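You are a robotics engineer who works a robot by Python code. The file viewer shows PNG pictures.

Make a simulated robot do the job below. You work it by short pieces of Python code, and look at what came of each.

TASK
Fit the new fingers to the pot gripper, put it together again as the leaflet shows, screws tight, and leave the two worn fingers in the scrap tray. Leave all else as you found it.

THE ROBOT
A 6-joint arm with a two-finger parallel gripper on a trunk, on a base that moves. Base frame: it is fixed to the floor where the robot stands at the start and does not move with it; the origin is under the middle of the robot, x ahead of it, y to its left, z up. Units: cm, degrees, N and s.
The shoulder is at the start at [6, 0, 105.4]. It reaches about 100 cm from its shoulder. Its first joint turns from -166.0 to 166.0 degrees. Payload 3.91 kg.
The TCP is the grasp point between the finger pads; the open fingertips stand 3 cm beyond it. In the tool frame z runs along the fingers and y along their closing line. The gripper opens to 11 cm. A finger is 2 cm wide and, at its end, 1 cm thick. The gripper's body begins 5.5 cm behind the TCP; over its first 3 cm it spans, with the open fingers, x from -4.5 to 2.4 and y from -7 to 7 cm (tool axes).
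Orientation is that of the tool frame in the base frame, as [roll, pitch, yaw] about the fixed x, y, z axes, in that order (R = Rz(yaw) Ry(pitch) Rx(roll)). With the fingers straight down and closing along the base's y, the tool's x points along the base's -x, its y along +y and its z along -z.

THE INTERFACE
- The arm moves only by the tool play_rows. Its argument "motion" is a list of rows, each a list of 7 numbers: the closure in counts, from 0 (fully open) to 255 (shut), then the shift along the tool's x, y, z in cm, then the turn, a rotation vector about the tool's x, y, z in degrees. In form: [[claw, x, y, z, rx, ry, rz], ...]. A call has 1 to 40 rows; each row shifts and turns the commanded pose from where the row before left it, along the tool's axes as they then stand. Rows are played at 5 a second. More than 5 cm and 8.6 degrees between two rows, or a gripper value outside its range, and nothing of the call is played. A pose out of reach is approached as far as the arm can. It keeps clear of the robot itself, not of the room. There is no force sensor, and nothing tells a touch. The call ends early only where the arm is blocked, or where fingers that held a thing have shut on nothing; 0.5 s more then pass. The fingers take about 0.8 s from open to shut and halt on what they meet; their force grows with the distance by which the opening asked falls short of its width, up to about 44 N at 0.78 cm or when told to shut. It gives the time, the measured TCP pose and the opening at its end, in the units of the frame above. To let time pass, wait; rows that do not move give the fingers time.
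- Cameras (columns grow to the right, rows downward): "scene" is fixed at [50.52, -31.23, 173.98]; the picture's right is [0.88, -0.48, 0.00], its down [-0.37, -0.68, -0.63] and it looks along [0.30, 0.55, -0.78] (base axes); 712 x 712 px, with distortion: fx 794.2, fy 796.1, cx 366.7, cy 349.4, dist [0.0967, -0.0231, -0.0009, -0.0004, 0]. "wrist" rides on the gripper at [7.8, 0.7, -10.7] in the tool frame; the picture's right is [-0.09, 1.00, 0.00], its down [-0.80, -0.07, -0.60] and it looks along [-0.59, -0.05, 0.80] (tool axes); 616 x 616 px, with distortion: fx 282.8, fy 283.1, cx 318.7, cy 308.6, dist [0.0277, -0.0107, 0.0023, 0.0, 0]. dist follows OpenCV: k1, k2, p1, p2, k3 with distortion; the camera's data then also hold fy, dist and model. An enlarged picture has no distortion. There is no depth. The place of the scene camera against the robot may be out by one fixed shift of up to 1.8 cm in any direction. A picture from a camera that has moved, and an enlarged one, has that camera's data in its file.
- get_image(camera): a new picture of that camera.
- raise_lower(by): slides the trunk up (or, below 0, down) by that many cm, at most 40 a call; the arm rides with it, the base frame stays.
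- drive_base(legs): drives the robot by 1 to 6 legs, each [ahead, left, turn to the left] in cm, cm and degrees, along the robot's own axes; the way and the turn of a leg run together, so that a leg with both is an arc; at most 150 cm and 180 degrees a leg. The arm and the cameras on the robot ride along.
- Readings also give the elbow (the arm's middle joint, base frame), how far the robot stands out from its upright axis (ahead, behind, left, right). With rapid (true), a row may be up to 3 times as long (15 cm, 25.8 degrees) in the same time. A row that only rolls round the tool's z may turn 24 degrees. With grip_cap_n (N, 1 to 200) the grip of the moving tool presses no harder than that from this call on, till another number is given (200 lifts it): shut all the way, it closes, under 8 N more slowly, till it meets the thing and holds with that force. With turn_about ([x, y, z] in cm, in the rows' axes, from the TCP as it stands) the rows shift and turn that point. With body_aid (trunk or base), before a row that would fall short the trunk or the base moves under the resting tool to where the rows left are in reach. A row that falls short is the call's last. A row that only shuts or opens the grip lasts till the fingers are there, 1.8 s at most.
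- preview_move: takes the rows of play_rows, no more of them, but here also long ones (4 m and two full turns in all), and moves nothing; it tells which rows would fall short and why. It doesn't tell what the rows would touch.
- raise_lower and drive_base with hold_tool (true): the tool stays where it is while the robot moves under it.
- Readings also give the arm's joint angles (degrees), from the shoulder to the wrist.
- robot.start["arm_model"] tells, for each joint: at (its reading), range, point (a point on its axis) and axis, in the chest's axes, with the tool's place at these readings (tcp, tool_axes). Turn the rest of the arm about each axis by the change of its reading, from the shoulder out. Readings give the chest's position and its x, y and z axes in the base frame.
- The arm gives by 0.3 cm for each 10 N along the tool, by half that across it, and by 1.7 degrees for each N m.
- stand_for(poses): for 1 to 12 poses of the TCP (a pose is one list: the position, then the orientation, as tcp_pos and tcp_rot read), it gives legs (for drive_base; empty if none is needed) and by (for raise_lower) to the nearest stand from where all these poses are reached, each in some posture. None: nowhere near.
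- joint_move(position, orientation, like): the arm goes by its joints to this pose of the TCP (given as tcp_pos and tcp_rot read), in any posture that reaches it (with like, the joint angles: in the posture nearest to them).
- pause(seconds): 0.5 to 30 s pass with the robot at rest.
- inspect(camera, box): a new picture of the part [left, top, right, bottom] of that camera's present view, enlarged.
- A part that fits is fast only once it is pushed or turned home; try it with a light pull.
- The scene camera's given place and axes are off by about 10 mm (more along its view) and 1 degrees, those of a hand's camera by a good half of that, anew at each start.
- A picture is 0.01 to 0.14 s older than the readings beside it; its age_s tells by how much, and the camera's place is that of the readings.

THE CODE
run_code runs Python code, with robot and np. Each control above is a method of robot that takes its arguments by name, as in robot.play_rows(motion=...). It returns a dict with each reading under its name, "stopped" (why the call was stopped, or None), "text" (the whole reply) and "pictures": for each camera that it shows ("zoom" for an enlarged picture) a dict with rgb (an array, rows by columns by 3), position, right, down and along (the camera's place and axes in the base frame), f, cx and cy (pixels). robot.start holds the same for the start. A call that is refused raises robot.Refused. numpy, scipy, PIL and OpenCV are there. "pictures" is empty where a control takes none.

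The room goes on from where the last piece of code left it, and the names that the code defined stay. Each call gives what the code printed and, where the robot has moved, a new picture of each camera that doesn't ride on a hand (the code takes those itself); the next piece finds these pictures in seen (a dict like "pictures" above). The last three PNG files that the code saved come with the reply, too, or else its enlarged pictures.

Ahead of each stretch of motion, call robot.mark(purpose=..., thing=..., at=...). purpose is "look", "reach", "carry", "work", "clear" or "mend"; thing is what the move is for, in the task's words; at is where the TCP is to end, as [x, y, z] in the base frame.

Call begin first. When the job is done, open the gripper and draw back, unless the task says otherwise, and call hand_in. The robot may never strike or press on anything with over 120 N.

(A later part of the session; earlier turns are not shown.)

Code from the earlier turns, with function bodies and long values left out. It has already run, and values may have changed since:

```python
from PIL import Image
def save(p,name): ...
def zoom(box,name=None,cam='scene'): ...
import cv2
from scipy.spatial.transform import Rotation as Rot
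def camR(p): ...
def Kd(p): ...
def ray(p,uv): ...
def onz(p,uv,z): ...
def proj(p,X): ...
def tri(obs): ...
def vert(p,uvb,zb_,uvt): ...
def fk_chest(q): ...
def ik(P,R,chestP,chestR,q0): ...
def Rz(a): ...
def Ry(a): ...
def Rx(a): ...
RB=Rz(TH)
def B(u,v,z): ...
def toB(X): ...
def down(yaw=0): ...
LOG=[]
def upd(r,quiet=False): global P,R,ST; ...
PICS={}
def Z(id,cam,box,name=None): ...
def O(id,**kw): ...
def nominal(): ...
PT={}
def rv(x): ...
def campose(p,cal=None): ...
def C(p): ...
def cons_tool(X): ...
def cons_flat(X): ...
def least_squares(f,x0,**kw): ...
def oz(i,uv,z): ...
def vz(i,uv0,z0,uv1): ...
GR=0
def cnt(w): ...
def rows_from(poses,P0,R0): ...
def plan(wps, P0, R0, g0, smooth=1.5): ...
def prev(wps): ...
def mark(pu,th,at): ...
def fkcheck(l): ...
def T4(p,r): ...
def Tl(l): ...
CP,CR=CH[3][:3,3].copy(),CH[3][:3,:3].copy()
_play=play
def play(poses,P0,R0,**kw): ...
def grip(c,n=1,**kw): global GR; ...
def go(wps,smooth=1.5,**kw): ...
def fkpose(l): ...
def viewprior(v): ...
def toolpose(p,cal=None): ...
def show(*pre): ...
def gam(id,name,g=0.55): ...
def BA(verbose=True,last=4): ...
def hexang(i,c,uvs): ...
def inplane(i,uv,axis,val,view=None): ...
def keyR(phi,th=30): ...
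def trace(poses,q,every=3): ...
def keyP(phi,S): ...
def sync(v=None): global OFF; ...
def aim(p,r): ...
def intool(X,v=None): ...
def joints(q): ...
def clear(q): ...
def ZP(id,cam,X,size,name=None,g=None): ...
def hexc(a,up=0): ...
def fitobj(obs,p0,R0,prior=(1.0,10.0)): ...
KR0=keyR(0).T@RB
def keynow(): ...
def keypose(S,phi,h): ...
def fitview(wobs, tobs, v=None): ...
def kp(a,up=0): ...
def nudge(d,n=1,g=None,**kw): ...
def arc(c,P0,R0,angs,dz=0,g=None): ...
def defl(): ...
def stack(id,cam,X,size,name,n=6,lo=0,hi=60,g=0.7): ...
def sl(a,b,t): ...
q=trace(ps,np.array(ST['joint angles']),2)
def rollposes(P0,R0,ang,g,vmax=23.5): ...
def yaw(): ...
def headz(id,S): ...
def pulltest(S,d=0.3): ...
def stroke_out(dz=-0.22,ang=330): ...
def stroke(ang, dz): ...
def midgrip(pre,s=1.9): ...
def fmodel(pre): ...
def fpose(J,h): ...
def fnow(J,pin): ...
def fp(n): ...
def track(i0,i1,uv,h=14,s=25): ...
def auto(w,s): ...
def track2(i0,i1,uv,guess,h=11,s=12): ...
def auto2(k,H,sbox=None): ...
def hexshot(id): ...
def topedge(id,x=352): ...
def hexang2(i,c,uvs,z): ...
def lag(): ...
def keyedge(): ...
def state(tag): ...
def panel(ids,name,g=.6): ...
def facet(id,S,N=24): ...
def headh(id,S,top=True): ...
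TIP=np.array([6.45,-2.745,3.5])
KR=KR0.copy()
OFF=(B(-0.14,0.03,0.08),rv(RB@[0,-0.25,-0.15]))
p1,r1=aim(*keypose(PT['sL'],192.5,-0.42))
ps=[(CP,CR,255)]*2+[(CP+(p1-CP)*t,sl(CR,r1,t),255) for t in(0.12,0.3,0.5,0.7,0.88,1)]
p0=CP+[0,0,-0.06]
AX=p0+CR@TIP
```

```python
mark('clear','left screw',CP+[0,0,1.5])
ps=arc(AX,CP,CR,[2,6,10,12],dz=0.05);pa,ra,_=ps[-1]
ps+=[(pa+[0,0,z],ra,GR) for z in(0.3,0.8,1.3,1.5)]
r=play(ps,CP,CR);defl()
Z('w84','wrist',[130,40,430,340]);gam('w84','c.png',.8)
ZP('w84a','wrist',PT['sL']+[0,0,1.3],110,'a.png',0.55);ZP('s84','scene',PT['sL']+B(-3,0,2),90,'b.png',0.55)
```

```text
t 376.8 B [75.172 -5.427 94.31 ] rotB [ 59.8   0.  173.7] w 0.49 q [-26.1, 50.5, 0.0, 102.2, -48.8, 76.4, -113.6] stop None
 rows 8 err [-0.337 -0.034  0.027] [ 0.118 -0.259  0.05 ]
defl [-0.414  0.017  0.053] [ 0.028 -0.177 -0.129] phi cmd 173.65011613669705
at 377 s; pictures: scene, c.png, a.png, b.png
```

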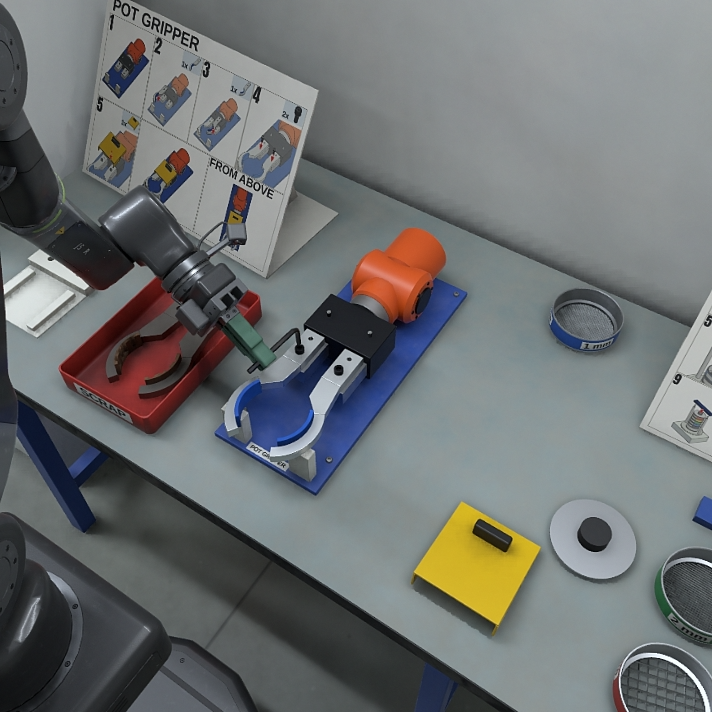

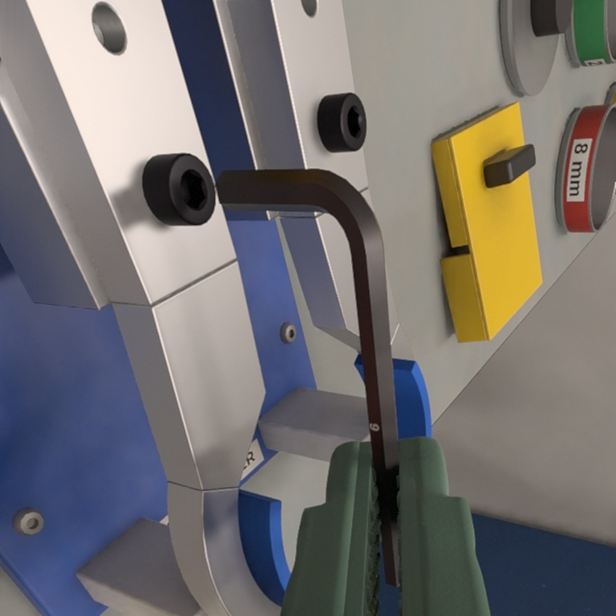

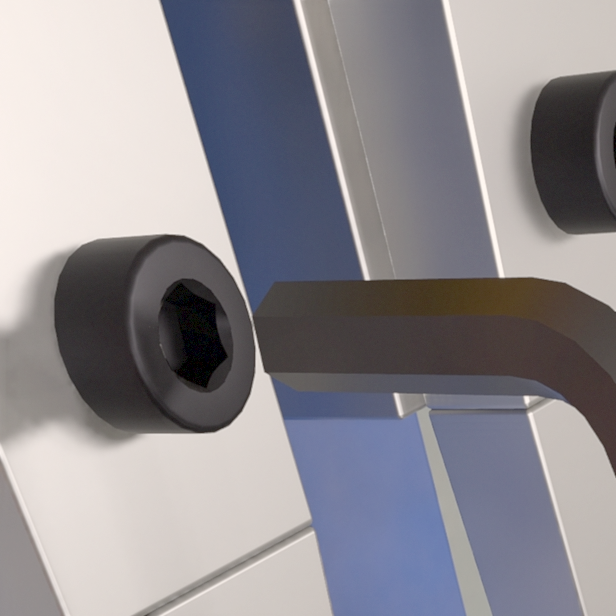

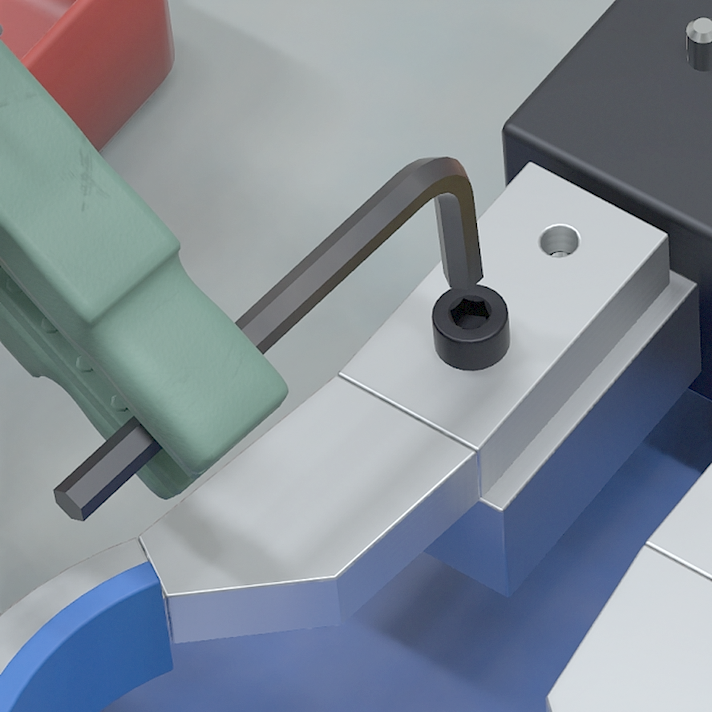

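```python
import inspect as _i
print(TIP,KR,OFF,toB(CP),GR)
```

```text
[ 6.45  -2.745  3.5  ] [[-1.     0.     0.   ]
 [-0.     0.5    0.866]
 [-0.     0.866 -0.5  ]] (array([-0.137, -0.04 ,  0.08 ]), array([[ 1.   ,  0.003, -0.004],
       [-0.003,  1.   , -0.002],
       [ 0.004,  0.002,  1.   ]])) [75.509 -5.393 94.283] 255
at 377 s; pictures: none, as the robot has not moved
```

```python
gam('w84','a.png',.7);gam('w84a','b.png',.7);gam('s84','c.png',.7)
for i in ['w84','w84a','s84']: print(i,PICS[i]['view'],len(LOG),PICS[i]['f'])
print([k for k in PT])
print([k for k in PICS if PICS[k].get('view')==len(LOG)])
```

```text
w84 130 130 585.7
w84a 130 130 1594.4
s84 130 130 6298.3
['T_c1', 'T_c2', 'T_c3', 'T_c4', 'T_s1', 'T_s2', 'T_s3', 'T_s4', 'T_led', 'T_bar', 'scrFR', 'oRtipO', 'oRtipI', 'oRkink', 'oRjO', 'oLtipO', 'oLtipI', 'oLkink', 'oLjO', 'covFL', 'covFR', 'f1h', 'f1p', 'f1eI', 'f1eO', 'f1kink', 'f1jO', 'f1tipO', 'f1tipI', 'f1sI', 'f1sO', 'f2h', 'f2p', 'f2eO', 'f2sO', 'f2eI', 'covBR', 'covBL', 'scrBR', 'T_kFR', 'T_kFL', 'T_kBR', 'sR', 'sL', 'oRp', 'oReI', 'oRsI', 'oRsO', 'oLp', 'oLeO', 'oLsO', 'oLsI', 'oLeI', 'jLfI', 'jLbI', 'pinR', 'pinL', 'oReO', 'jRfO', 'jRbO', 'kSa', 'kSb', 'kSc', 'kLa', 'kLb', 'kLc', 'k6', 'hR', 'hL', 'bRF', 'bRB', 'bLF', 'bLB', 'restRF', 'scrFL', 'jRfI', 'jRbI', 'jLfO', 'labRF', 'labLF', 'labLB', 'labRB', 'jLh', 'f2sI', 'f2kink', 'f2jO', 'f2tipO', 'f2tipI', 'jRh', 'nLh', 'nLp', 'nLeO', 'nLeI', 'nLsO', 'nLsI', 'nRh', 'nRp', 'nReI', 'nRsI', 'nRsO']
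['tmp', 'w84', 'w84a', 's84']
at 377 s; pictures: a.png, b.png, c.png
```

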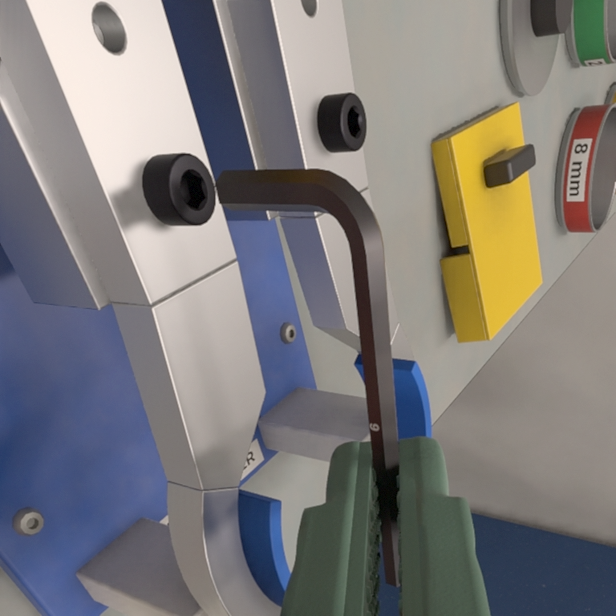

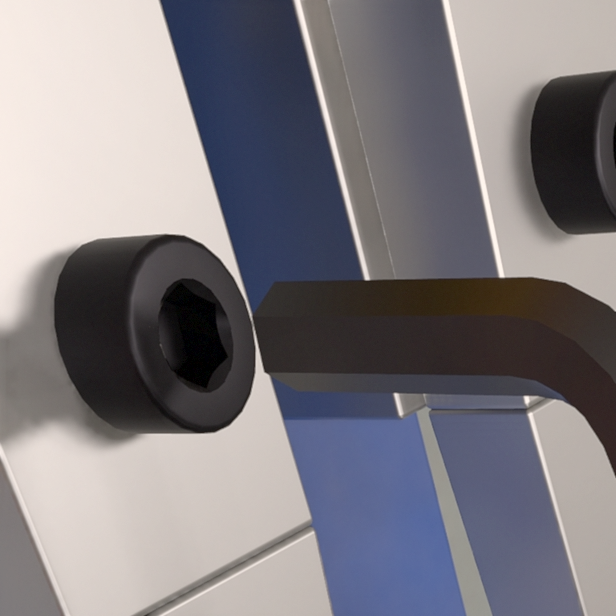

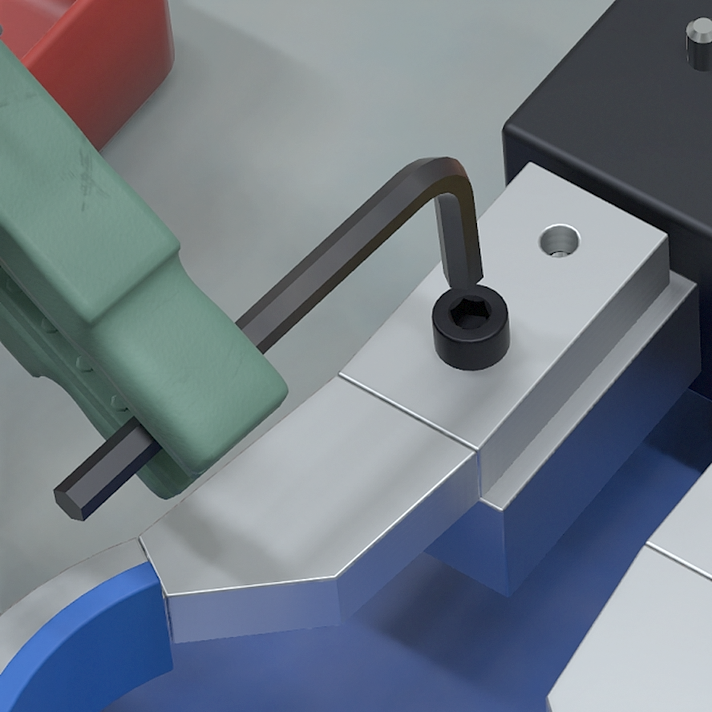

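```python
for n in ['nLp','nLsO','nLsI','scrFL','scrFR','sL','sR','nRp','nRsI','nRsO']: print(n,proj(C('w84'),PT[n])[0].round(1),proj(C('w84a'),PT[n])[0].round(1),proj(C('s84'),PT[n])[0].round(1))
fitview([('w84','nLp',(110,28)),('w84','nLsO',(150,306)),('w84','scrFL',(31,521)),('w84','scrFR',(291,333)),('w84a','sL',(194,335)),('w84a','nLsI',(312,524))],[])
obs=[('w84a',hexc(120),(253,317)),('w84a',hexc(60),(265,373)),('w84a',hexc(180),(275,282)),('w84a',hexc(0),(297,391)),
('w84a',[hexc(180),hexc(180,2)],(525,278)),('w84a',[hexc(120),hexc(120,2)],(505,315)),('w84',[4.47,-.3,3.17],(375,427)),
('s84',hexc(0),(450,286)),('s84',hexc(240),(483,278)),('s84',[9.09,0,2.824],(81,521)),('s84',[[9.09,0,2.824],[2,0,2.824]],(263,353)),('s84',[[9.09,0,2.824],[2,0,2.824]],(432,199))]
T1,K1=fitobj(obs,TIP,KR);print(T1,Rot.from_matrix(KR0.T@K1).as_rotvec(degrees=True))
```

```text
nLp [103.1  17.1] [ -51.3 -135. ] [559.2 241. ]
nLsO [146.8 297.3] [ 67.7 627.9] [339.6 373.7]
nLsI [233.5 252.7] [303.7 506.4] [476.9 450.4]
scrFL [ 26.7 521.6] [-259.4 1238.4] [ 28.1 804.9]
scrFR [290. 331.] [457.3 719.5] [ 705.  1193.4]
sL [189.5 181.3] [183.8 312.1] [470.3 312.3]
sR [353.3 114.9] [629.8 131.4] [780.6 476.2]
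nRp [305.1 -12.1] [ 498.5 -214.4] [864.5 402.1]
nRsI [313.3 210.3] [520.9 390.9] [645.6 542.7]
nRsO [366.2 180.9] [664.8 310.8] [790.6 620.1]
res [-0.9  1.2  1.1 -2.3 -0.4  2.6  0.2  0.6  0.5  0.1 -0.5 -0.7] [ 0.122  0.139  0.043  0.044 -0.038 -0.041]
off [-0.164  0.052  0.018] [ 0.155 -0.186 -0.075]
fit res [ 0.1  0.4  0.2 -0.4 -0.3  0.7  0.4  0.4  1.1  0.7  0.6 -2.  -0.4  1.2
  0.  -0.6 -1.8  1.9 -0.1  1.4] d [ 0.006  0.002 -0.039 -1.729  1.153  0.983]
[ 6.456 -2.743  3.461] [-1.729  1.153  0.983]
at 377 s; pictures: none, as the robot has not moved
```

```python
Pt,Rt=toolpose(len(LOG))
ms=['T_s1','T_s2','T_s3','T_s4','T_led','T_bar']
ZP('s84h','scene',Pt+Rt@np.mean([PT[m] for m in ms],0),120,'a.png',.6)
for m in ms: print(m,PT[m],proj(C('s84h'),Pt+Rt@PT[m])[0].round(1))
print(ST.keys());print(ST.get('joints') if 'joints' in ST else None)
ZP('sRz','scene',PT['sR'],40,'b.png',.6);print(facet('sRz',PT['sR']))
```

```text
T_s1 [ 2.305 -4.592 -6.419] [327.8 454.3]
T_s2 [ 2.305 -2.517 -6.422] [350.8 424.4]
T_s3 [ 2.305  2.516 -6.421] [410.5 347.4]
T_s4 [ 2.3    4.591 -6.422] [436.5 313.8]
T_led [ 2.45   0.645 -8.817] [317.7 288.7]
T_bar [ 2.456 -0.183 -8.815] [308.5 302. ]
dict_keys(['stopped', 'text', 'clock', 'tcp_pos', 'tcp_rot', 'gripper_width', 'joint angles', 'elbow', "joints allow a turn about the tool's z of", 'trunk travel left (down, up)', 'robot x, y, heading', 'stands out', 'chest position', 'chest axes', 'pictures'])
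None
(20, np.float64(8.2), 20, np.float64(0.655))
at 377 s; pictures: a.png, b.png
```

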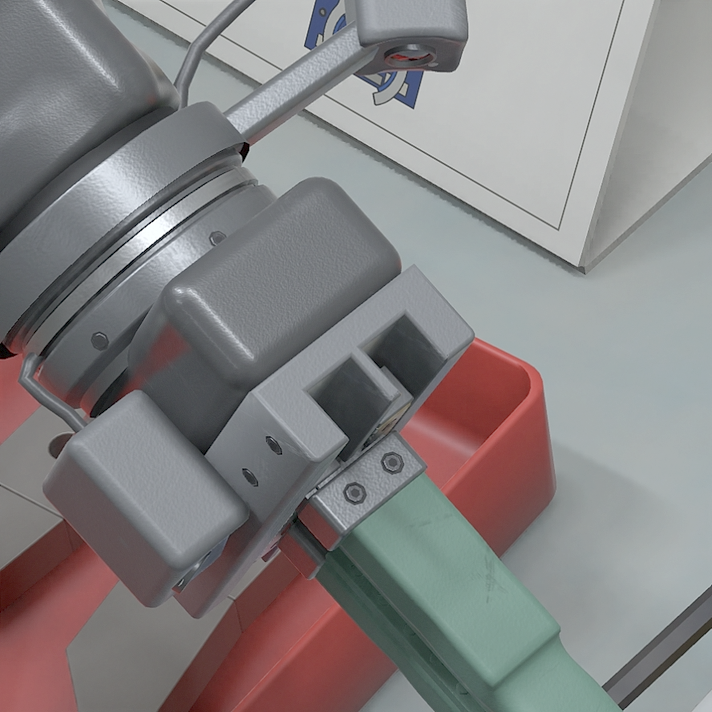

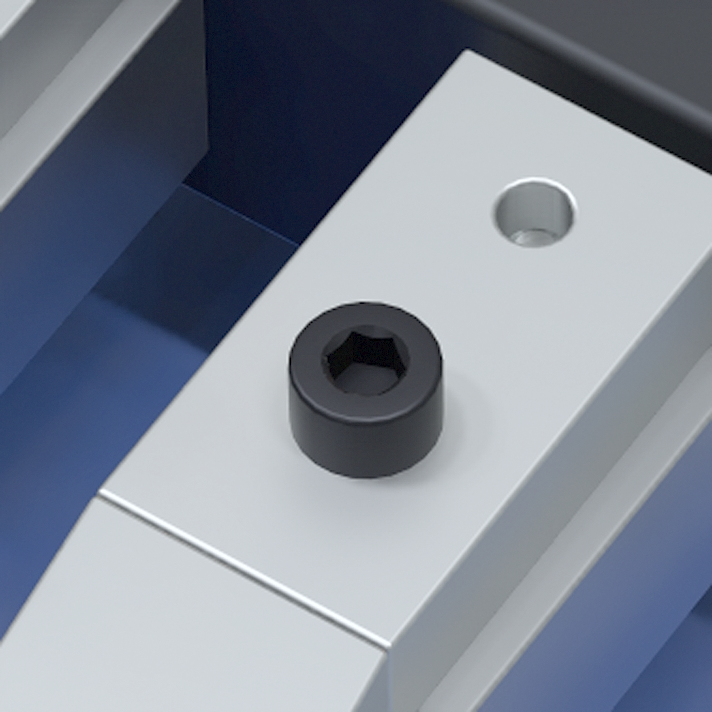

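```python
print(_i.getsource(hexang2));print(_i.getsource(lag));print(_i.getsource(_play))
for k in range(3):
    ZP('sRz','scene',PT['sR'],40+10*k);print(facet('sRz',PT['sR']),hexang2('sRz',PT['sR']))
TIP=T1.copy();KR=KR0@rv(np.array([-1.3,0.9,0.8]))
keynow()
pH,rH=aim(*keypose(PT['sR'],232.5,0.45))
pM,rM=aim(*keypose(PT['sR'],232.5,1.5))
print(toB(pH))
ps=plan([(CP+[0,0,0.5],None,None,1.0),(pM,rM,None,2.0,7),(pH,rH,None,0.5)],CP,CR,GR)
q=trace(ps,np.array(ST['joint angles']))
for p,r,g in ps: print(toB(p+r@TIP).round(2),end=' ')
ps2=arc(pH+rH@TIP,pH-[0,0,1],rH,-np.arange(5,81,5));trace(ps2,q)
print(robot.preview_move(motion=rows_from(ps+ps2,CP,CR))['text'])
```

```text
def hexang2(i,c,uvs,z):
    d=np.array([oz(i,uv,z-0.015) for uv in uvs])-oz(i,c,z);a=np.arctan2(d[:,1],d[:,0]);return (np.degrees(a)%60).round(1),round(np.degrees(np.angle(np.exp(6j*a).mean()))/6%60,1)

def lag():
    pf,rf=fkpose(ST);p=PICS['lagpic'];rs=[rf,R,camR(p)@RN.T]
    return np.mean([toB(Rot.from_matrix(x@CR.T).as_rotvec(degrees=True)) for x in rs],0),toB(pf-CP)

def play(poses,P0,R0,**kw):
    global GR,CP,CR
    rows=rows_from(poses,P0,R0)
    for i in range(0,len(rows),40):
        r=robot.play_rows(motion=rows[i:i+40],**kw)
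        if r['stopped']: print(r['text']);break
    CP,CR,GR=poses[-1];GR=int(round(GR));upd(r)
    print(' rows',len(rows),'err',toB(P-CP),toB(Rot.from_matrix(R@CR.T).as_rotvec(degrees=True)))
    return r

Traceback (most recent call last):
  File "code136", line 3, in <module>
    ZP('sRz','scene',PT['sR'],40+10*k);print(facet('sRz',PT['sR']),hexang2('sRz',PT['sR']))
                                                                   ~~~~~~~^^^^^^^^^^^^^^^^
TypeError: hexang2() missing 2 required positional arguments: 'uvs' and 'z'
at 377 s; pictures: 583_zoom.png
```

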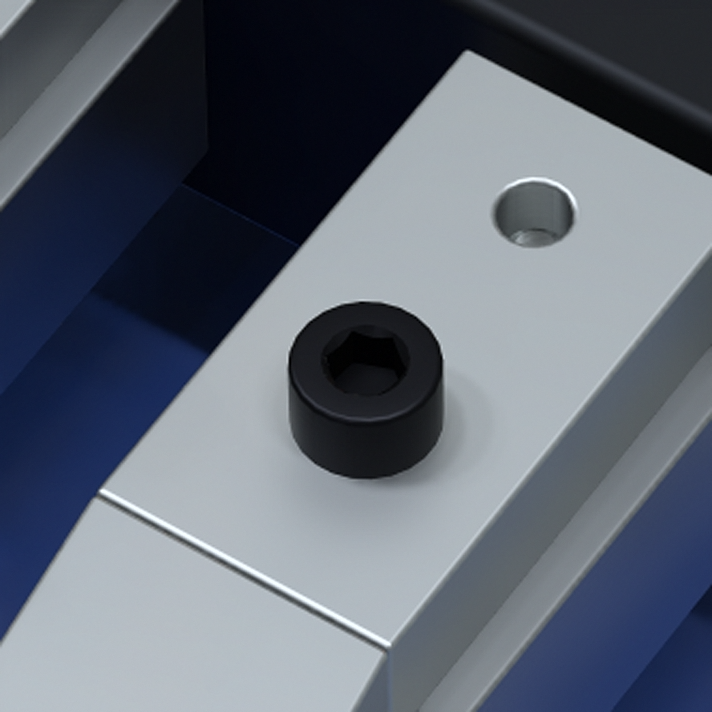

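```python
print(hexang2('sRz',(366,360),[(356,333),(395,338),(327,353)],89.19))
for k in range(3):
    ZP('sRz2','scene',PT['sR'],40+20*k);print(facet('sRz2',PT['sR']))
TIP=T1.copy();KR=KR0@rv(np.array([-1.3,0.9,0.8]))
keynow()
pH,rH=aim(*keypose(PT['sR'],232.5,0.45))
pM,rM=aim(*keypose(PT['sR'],232.5,1.5))
print(toB(pH))
ps=plan([(CP+[0,0,0.5],None,None,1.0),(pM,rM,None,2.0,7),(pH,rH,None,0.5)],CP,CR,GR)
q=trace(ps,np.array(ST['joint angles']))
for p,r,g in ps: print(toB(p+r@TIP).round(2),end=' ')
ps2=arc(pH+rH@TIP,pH-[0,0,1],rH,-np.arange(5,81,5));trace(ps2,q)
print(robot.preview_move(motion=rows_from(ps+ps2,CP,CR))['text']);gam('sRz','a.png',.4)
```

```text
(array([50.3, 48.7, 49.3]), np.float64(49.4))
(20, np.float64(8.2), 19, np.float64(0.655))
(19, np.float64(7.7), 19, np.float64(0.655))
(22, np.float64(7.5), 19, np.float64(0.655))
tip [81.575 -7.662 90.18 ] rot [ -1.524   0.836 174.362]
[ 76.497 -18.142  93.789]
0 [75.5 -5.5 94.5] [ -26.   50.    0.  102.  -49.   76. -114.] 0.0
3 [75.8 -9.3 94.8] [ -21.   47.    0.  114.  -71.   65. -111.] 0.0
6 [ 76.2 -13.7  94.8] [  -6.   44.    0.  126. -109.   57. -102.] 0.0
9 [ 76.5 -17.8  94.7] [  15.   43.    0.  129. -153.   54.  -96.] 0.0
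12 [ 76.5 -18.1  93.8] [  17.   45.    0.  129. -157.   55.  -94.] 0.0
[81.76 -7.78 90.38] [81.97 -8.23 90.65] [82.25 -8.95 90.66] [82.45 -9.66 90.67] [ 82.55 -10.37  90.67] [ 82.57 -11.08  90.67] [ 82.5  -11.81  90.66] [ 82.34 -12.56  90.66] [ 82.11 -13.35  90.65] [ 81.86 -14.01  90.55] [ 81.79 -14.2   90.17] [ 81.79 -14.2   89.75] [ 81.79 -14.2   89.59] 0 [ 76.2 -17.7  92.8] [  12.   47.    0.  129. -147.   57.  -94.] 0.0
3 [ 75.5 -16.1  92.8] [  -1.   47.    0.  127. -117.   58.  -97.] 0.0
6 [ 75.2 -14.4  92.8] [ -11.   49.    0.  120.  -89.   61. -104.] 0.0
9 [ 75.4 -12.7  92.8] [ -17.   51.    0.  111.  -66.   67. -111.] 0.0
12 [ 76.  -11.1  92.8] [ -18.   54.    0.  100.  -50.   77. -114.] 0.0
15 [77.  -9.7 92.8] [ -17.   57.    0.   88.  -38.   87. -115.] 0.0
every row is in reach
at 377 s; pictures: scene, a.png
```

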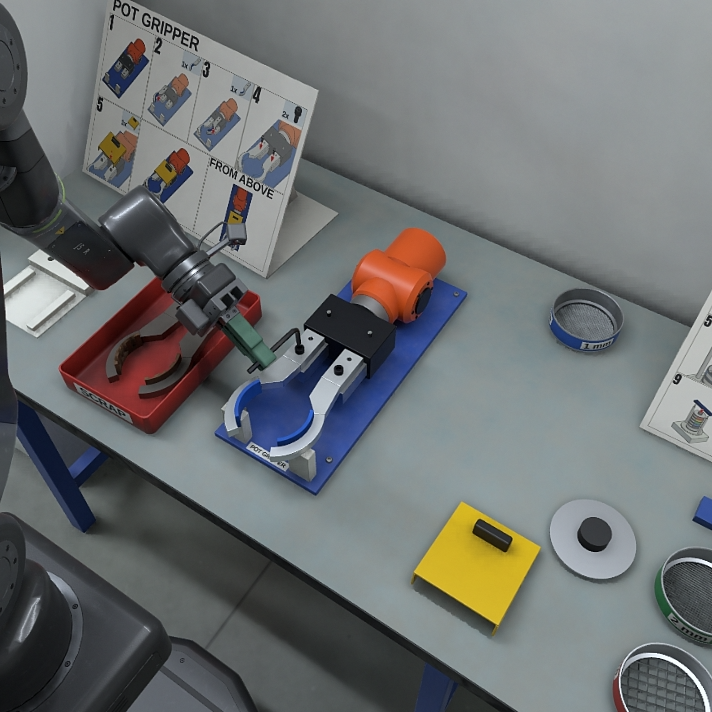

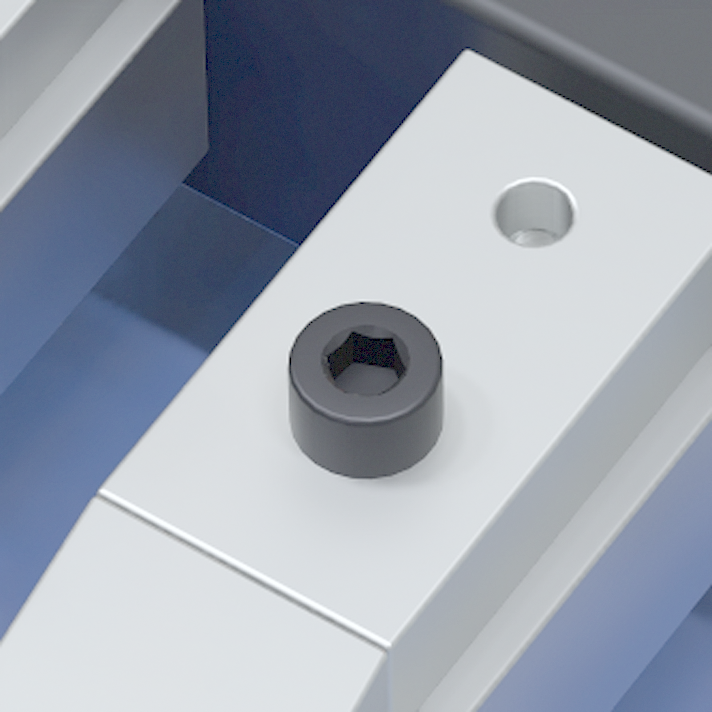

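```python
SCUR=PT['sR']
pH,rH=aim(*keypose(SCUR,231.7,0.4));pM,rM=aim(*keypose(SCUR,231.7,1.3))
mark('reach','right finger screw, with the hex key',pH)
r=go([(CP+[0,0,0.3],None,None,1.0),(pM,rM,None,2.0,5),(pH,rH,None,0.4)])
print(ST['joint angles']);keynow()
ZP('w85','wrist',SCUR,300,'a.png',.7);ZP('w85a','wrist',SCUR+[0,0,.5],110,'b.png',.6);ZP('s85','scene',SCUR+B(-1,0,1),80,'c.png',.6)
for n in ['nRp','nRsO','nRsI','scrFL','scrFR','sL','sR','nLp','nLsI','nLsO','nReI','jRfO']: print(n,proj(C('w85'),PT[n])[0].round(1),proj(C('w85a'),PT[n])[0].round(1),proj(C('s85'),PT[n])[0].round(1))
```

```text
t 380.8 B [ 76.139 -18.1    93.82 ] rotB [  61.4   -0.8 -129.4] w 0.49 q [16.2, 44.3, 0.0, 129.1, -155.3, 55.5, -93.8] stop None
 rows 16 err [-0.303 -0.032  0.081] [ 0.165 -0.316 -0.363]
[16.2, 44.3, 0.0, 129.1, -155.3, 55.5, -93.8]
tip [ 81.61  -14.123  89.719] rot [   0.169    0.189 -128.552]
nRp [321.2 169.9] [296.   25.5] [492.2 274.6]
nRsO [290.8 395.2] [213.1 639.8] [409.2 519.4]
nRsI [185.7 299. ] [-73.3 377.5] [246.4 432.5]
scrFL [-1548.4   159. ] [-4802.2    -4.5] [-446.9  726.9]
scrFR [ 98.1 619. ] [-312.3 1250. ] [ 313.1 1163. ]
sL [ -73.1 -201.5] [-779.3 -987.3] [ 49.7 173.7]
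sR [307.4 274.1] [258.5 309.5] [397.9 357.8]
nLp [ -10.2 -348.9] [ -607.5 -1389.4] [149.5  93.7]
nLsI [-33.2  94.8] [-670.5 -179.5] [ 57.  328.8]
nLsO [-423.9 -273.3] [-1735.8 -1183.2] [-97.2 242.7]
nReI [295.4  49.5] [ 225.7 -303.1] [452.2 183.7]
jRfO [259.9 400.2] [128.8 653.4] [433.  584.3]
at 381 s; pictures: scene, a.png, b.png, c.png
```

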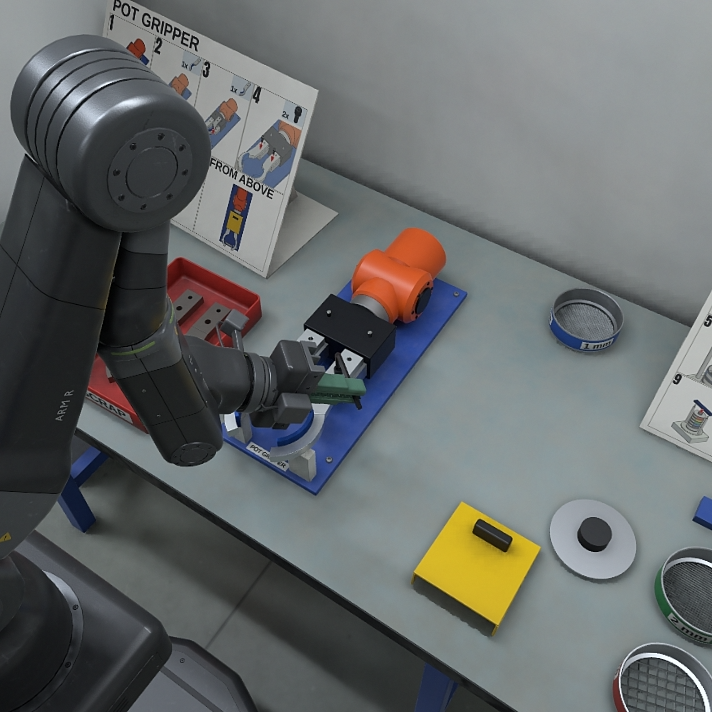

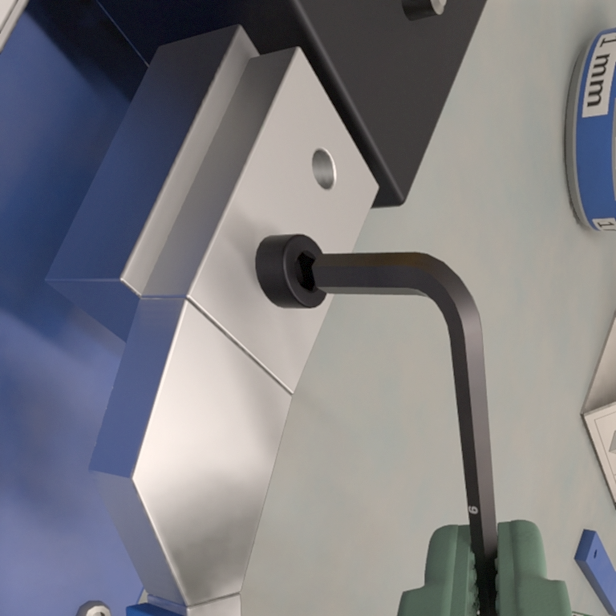

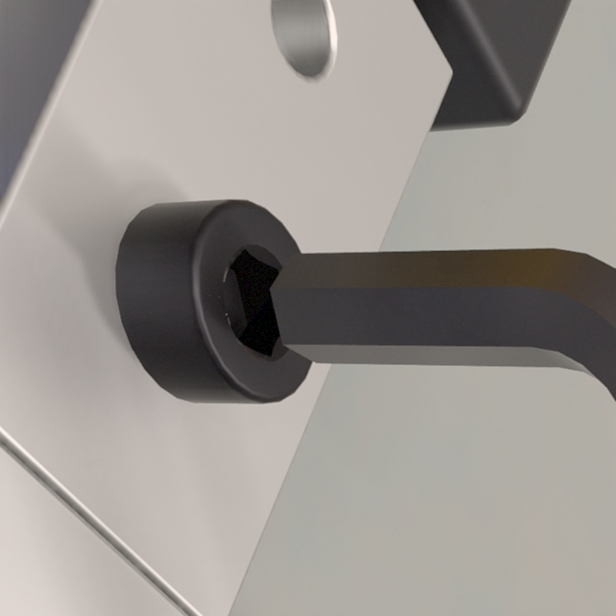

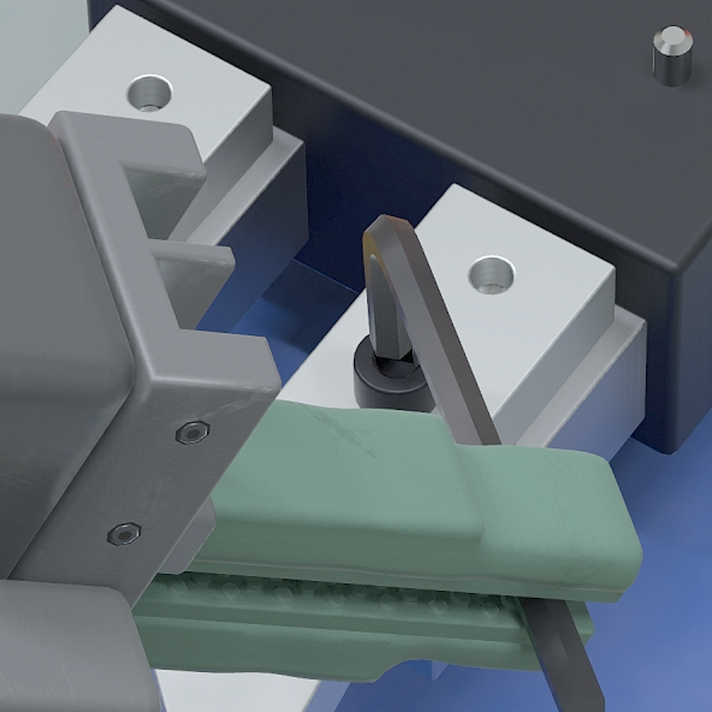

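```python
ZP('s85a','scene',SCUR+B(0,0,.4),30,'c.png',.45)
Pt,Rt=toolpose(len(LOG))
for a in range(0,360,60): print(a,proj(C('s85a'),Pt+Rt@kp(a))[0].round(1),proj(C('w85a'),Pt+Rt@kp(a))[0].round(1))
print(proj(C('s85a'),SCUR))
```

```text
0 [375.1 386.7] [320.1 364.1]
60 [334.9 379.6] [287.6 344.9]
120 [322.8 348. ] [275.4 289.8]
180 [350.8 323.5] [297.2 255.3]
240 [390.9 330.5] [329.8 277. ]
300 [403.1 362. ] [340.6 330.6]
[[367.706 390.637]]
at 381 s; pictures: c.png
```

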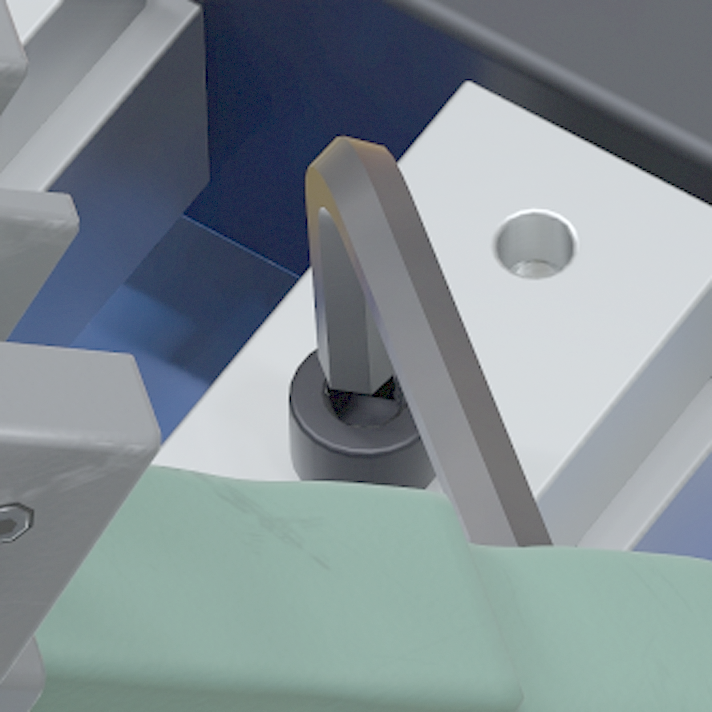

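```python
fitview([('w85','nRp',(324,168)),('w85','nRsO',(293,394)),('w85','nRsI',(188,297)),('w85','scrFR',(96,614)),('w85a','sR',(259,302))],
 [('s85a',kp(0),(371,394)),('s85a',kp(60),(331,388)),('s85a',kp(120),(318,356))])
keynow();print(toB(SCUR))
obs=[('w85a',hexc(120),(271,288)),('w85a',hexc(60),(282,345)),('w85a',hexc(0),(315,362)),('w85a',[hexc(180),hexc(180,2)],(552,249)),('w85a',[hexc(180),hexc(180,2)],(303,253)),('w85a',[hexc(60),hexc(60,2)],(535,347)),('w85',[4.47,-.3,3.17],(473,510)),
('s85a',hexc(0),(371,394)),('s85a',hexc(60),(331,388)),('s85a',hexc(120),(318,356))]
T1,K1=fitobj(obs,TIP,KR,(0.1,1));Pt,Rt=toolpose(len(LOG));print(toB(Pt+Rt@T1-SCUR),Rot.from_matrix(RB.T@Rt@K1).as_euler('xyz',degrees=True))
```

```text
res [-1.5 -0.7 -1.3 -1.4 -1.1 -1.4  2.4  2.7  2.2 -0.3  0.2 -0.8  0.1 -1.3
  0.5 -1.1] [-0.06  -0.001  0.021  0.006 -0.007 -0.103]
off [-0.287  0.076  0.123] [ 0.199 -0.365 -0.244]
tip [ 81.546 -14.129  89.714] rot [   0.113    0.146 -128.469]
[ 81.645 -14.14   89.189]
fit res [-0.3  0.6  0.7 -1.   0.4  0.6  0.  -0.7  0.2 -1.4 -1.7 -0.3  0.1 -0.4
 -0.3 -0.2 -0.1] d [ 0.011 -0.035  0.008  0.155  0.4    0.354]
[-0.099  0.025  0.491] [   0.27     0.545 -128.114]
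at 381 s; pictures: none, as the robot has not moved
```

```python
TIP,KR=T1,K1
d=B(0.09,-0.02,-0.33);mark('work','hex key into the right screw',CP+d+[0,0,-.6])
nudge(d,2);keynow()
Z('s86a','scene',None)
def pics(n):
    ZP(f'w{n}a','wrist',SCUR+[0,0,.3],100,'b.png',.55);ZP(f's{n}a','scene',SCUR+B(0,0,.4),30,'c.png',.45)
    Pt,Rt=toolpose(len(LOG))
    for a in range(0,360,60): print(a,proj(C(f's{n}a'),Pt+Rt@kp(a))[0].round(1),proj(C(f'w{n}a'),Pt+Rt@kp(a))[0].round(1))
    print(proj(C(f's{n}a'),SCUR),proj(C(f'w{n}a'),SCUR))
pics(86)
```

```text
t 381.6 B [ 76.362 -18.129  93.45 ] rotB [  61.4   -0.8 -129.4] w 0.49 q [16.3, 45.0, 0.0, 129.0, -155.5, 56.0, -93.6] stop None
 rows 2 err [-0.171 -0.042  0.041] [ 0.165 -0.316 -0.363]
tip [ 81.695 -14.185  89.309] rot [   0.3      0.544 -128.206]
0 [387.7 412.2] [310.  368.2]
60 [347.5 405.4] [274.1 347.4]
120 [335.2 373.7] [260.7 286.9]
180 [362.9 349. ] [284.7 248.7]
240 [402.9 355.8] [320.7 272.2]
300 [415.4 387.4] [332.6 331.1]
[[367.706 390.637]] [[277.286 310.788]]
at 382 s; pictures: scene, b.png, c.png
```

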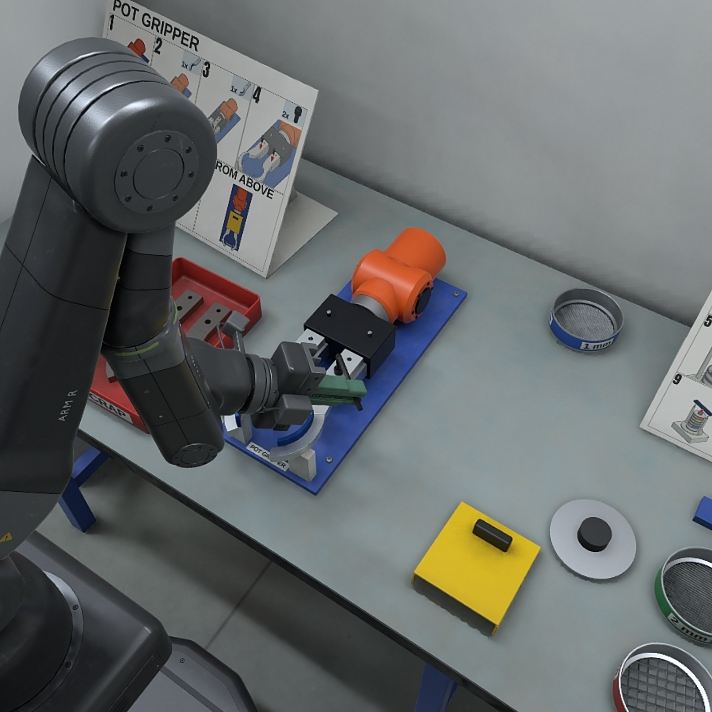

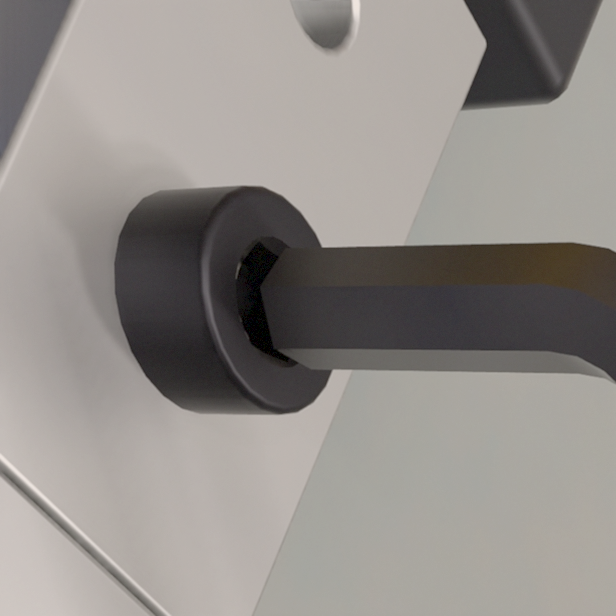

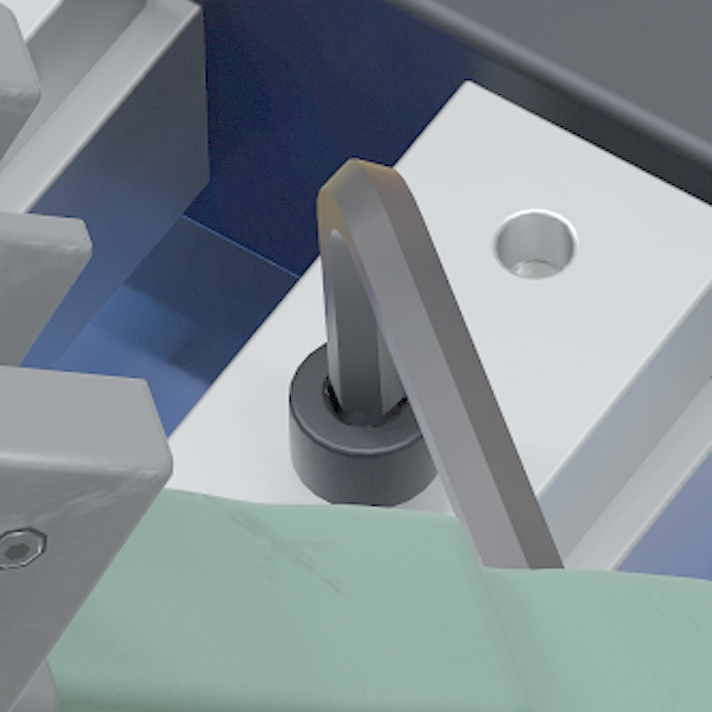

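```python
fitview([('w86a','sR',(269,301))],[('s86a',kp(0),(383,415)),('s86a',kp(60),(343,409)),('s86a',kp(120),(330,377))])
keynow();Pt,Rt=toolpose(len(LOG));print(toB(Pt+Rt@TIP-SCUR))
```

```text
res [ 1.3 -1.1  0.4 -0.8  0.3 -1.2  0.7 -1.1] [-0.053 -0.006  0.102 -0.004  0.005  0.005]
off [-0.314  0.017  0.159] [ 0.232 -0.412 -0.33 ]
tip [ 81.618 -14.2    89.392] rot [   0.286    0.6   -128.199]
[-0.027 -0.06   0.203]
at 382 s; pictures: none, as the robot has not moved
```

```python
p=CP+B(0.02,0.05,-0.08)
play([(p,CR,GR),(p+[0,0,-.14],CR,GR),(p+[0,0,-.28],CR,GR),(p+[0,0,-.42],CR,GR)],CP,CR);keynow();defl();pics(87)
```

```text
t 382.6 B [ 76.242 -18.121  93.22 ] rotB [  61.8   -0.1 -129.4] w 0.49 q [16.1, 45.9, 0.0, 128.9, -155.7, 56.9, -92.7] stop None
 rows 4 err [-0.311 -0.083  0.311] [ 0.455 -1.069 -0.359]
tip [ 81.664 -14.216  89.073] rot [   0.605    1.121 -128.239]
defl [-0.384  0.007  0.27 ] [ 0.437 -0.901 -0.388] phi cmd 232.12923435098006
0 [389.  433.2] [285.7 374.4]
60 [348.9 426.3] [249.8 353.6]
120 [336.6 394.4] [236.4 293.1]
180 [364.3 369.5] [260.4 254.9]
240 [404.3 376.3] [296.4 278.4]
300 [416.7 408.1] [308.3 337.3]
[[367.706 390.637]] [[278.422 308.652]]
at 383 s; pictures: scene, b.png, c.png
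```

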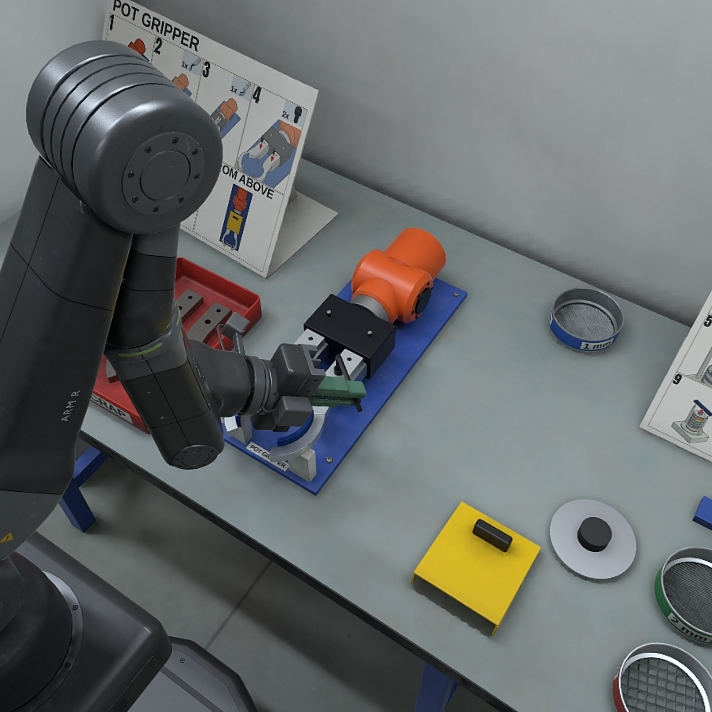

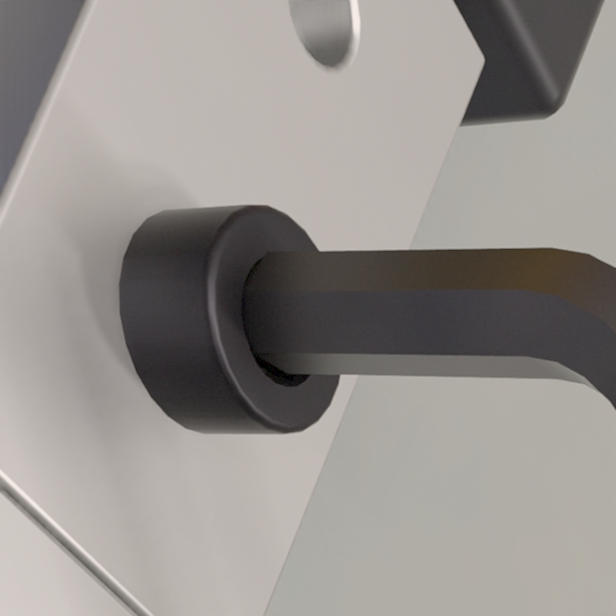

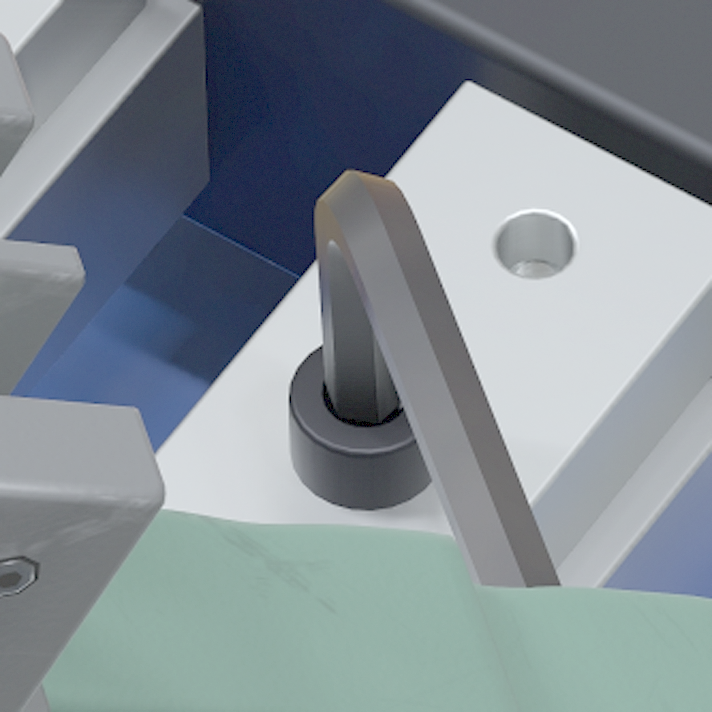

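```python
d=0.11*B(np.cos(np.radians(232)),np.sin(np.radians(232)),0)
nudge(d+[0,0,0.03],2);keynow();defl();pics(88)
```

```text
t 383.2 B [ 76.237 -18.13   93.21 ] rotB [  61.8   -0.1 -129.4] w 0.49 q [16.1, 45.9, 0.0, 128.9, -155.7, 56.9, -92.7] stop None
 rows 2 err [-0.248 -0.006  0.271] [ 0.455 -1.069 -0.359]
tip [ 81.671 -14.216  89.065] rot [   0.605    1.118 -128.232]
defl [-0.31   0.112  0.218] [ 0.432 -0.897 -0.375] phi cmd 232.12923435098006
0 [389.4 433.1] [285.7 374.4]
60 [349.3 426.3] [249.8 353.6]
120 [337.  394.4] [236.4 293.1]
180 [364.7 369.5] [260.4 254.9]
240 [404.7 376.3] [296.4 278.4]
300 [417.1 408.1] [308.3 337.3]
[[367.706 390.637]] [[279.032 309.589]]
at 383 s; pictures: scene, b.png, c.png
```

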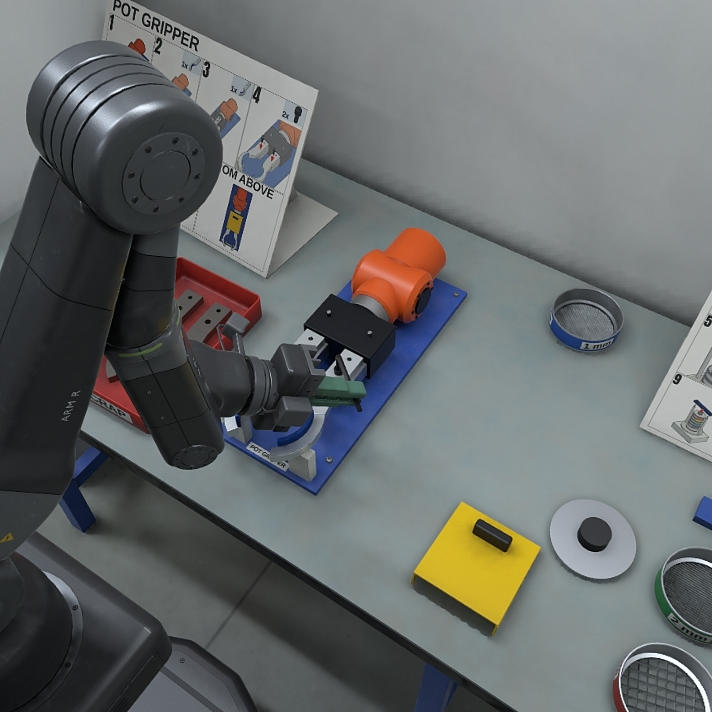

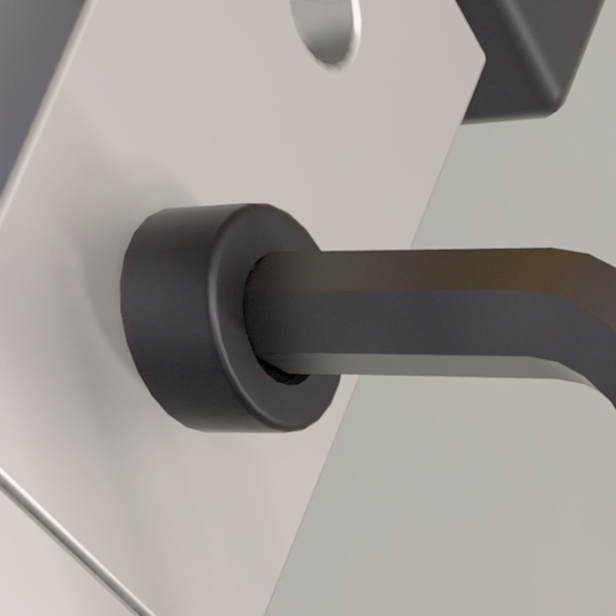

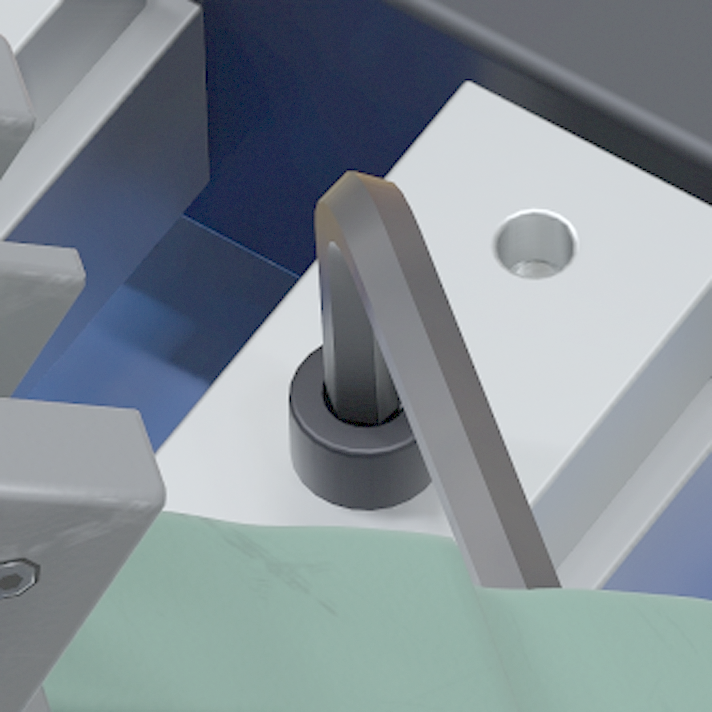

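```python
def avg(id,cam,X,size,n=8):
    p=ZP(id,cam,X,size);acc=p['rgb'].astype(np.float32)
    for k in range(n-1): acc+=ZP(id,cam,X,size)['rgb']
    PICS[id]['f32']=acc/n;return acc/n
def showavg(id,name,gain=3,g=.6,pts=[]):
    a=(255*np.clip(PICS[id]['f32']/255*gain,0,1)**g).astype(np.uint8).copy()
    for X,col in pts:
        for uv in proj(C(id),X): cv2.circle(a,(int(round(uv[0])),int(round(uv[1]))),1,col,-1)
    Image.fromarray(a).save(name)
avg('w88b','wrist',SCUR,50);showavg('w88b','a.png',2.5)
avg('s88b','scene',SCUR,12);showavg('s88b','b.png',3)
print(PICS['s88b']['f'],PICS['w88b']['f'])
ZP('w88','wrist',SCUR,300,'c.png',.7)
```

```text
12562.6 3502.2
at 383 s; pictures: a.png, b.png, c.png
```

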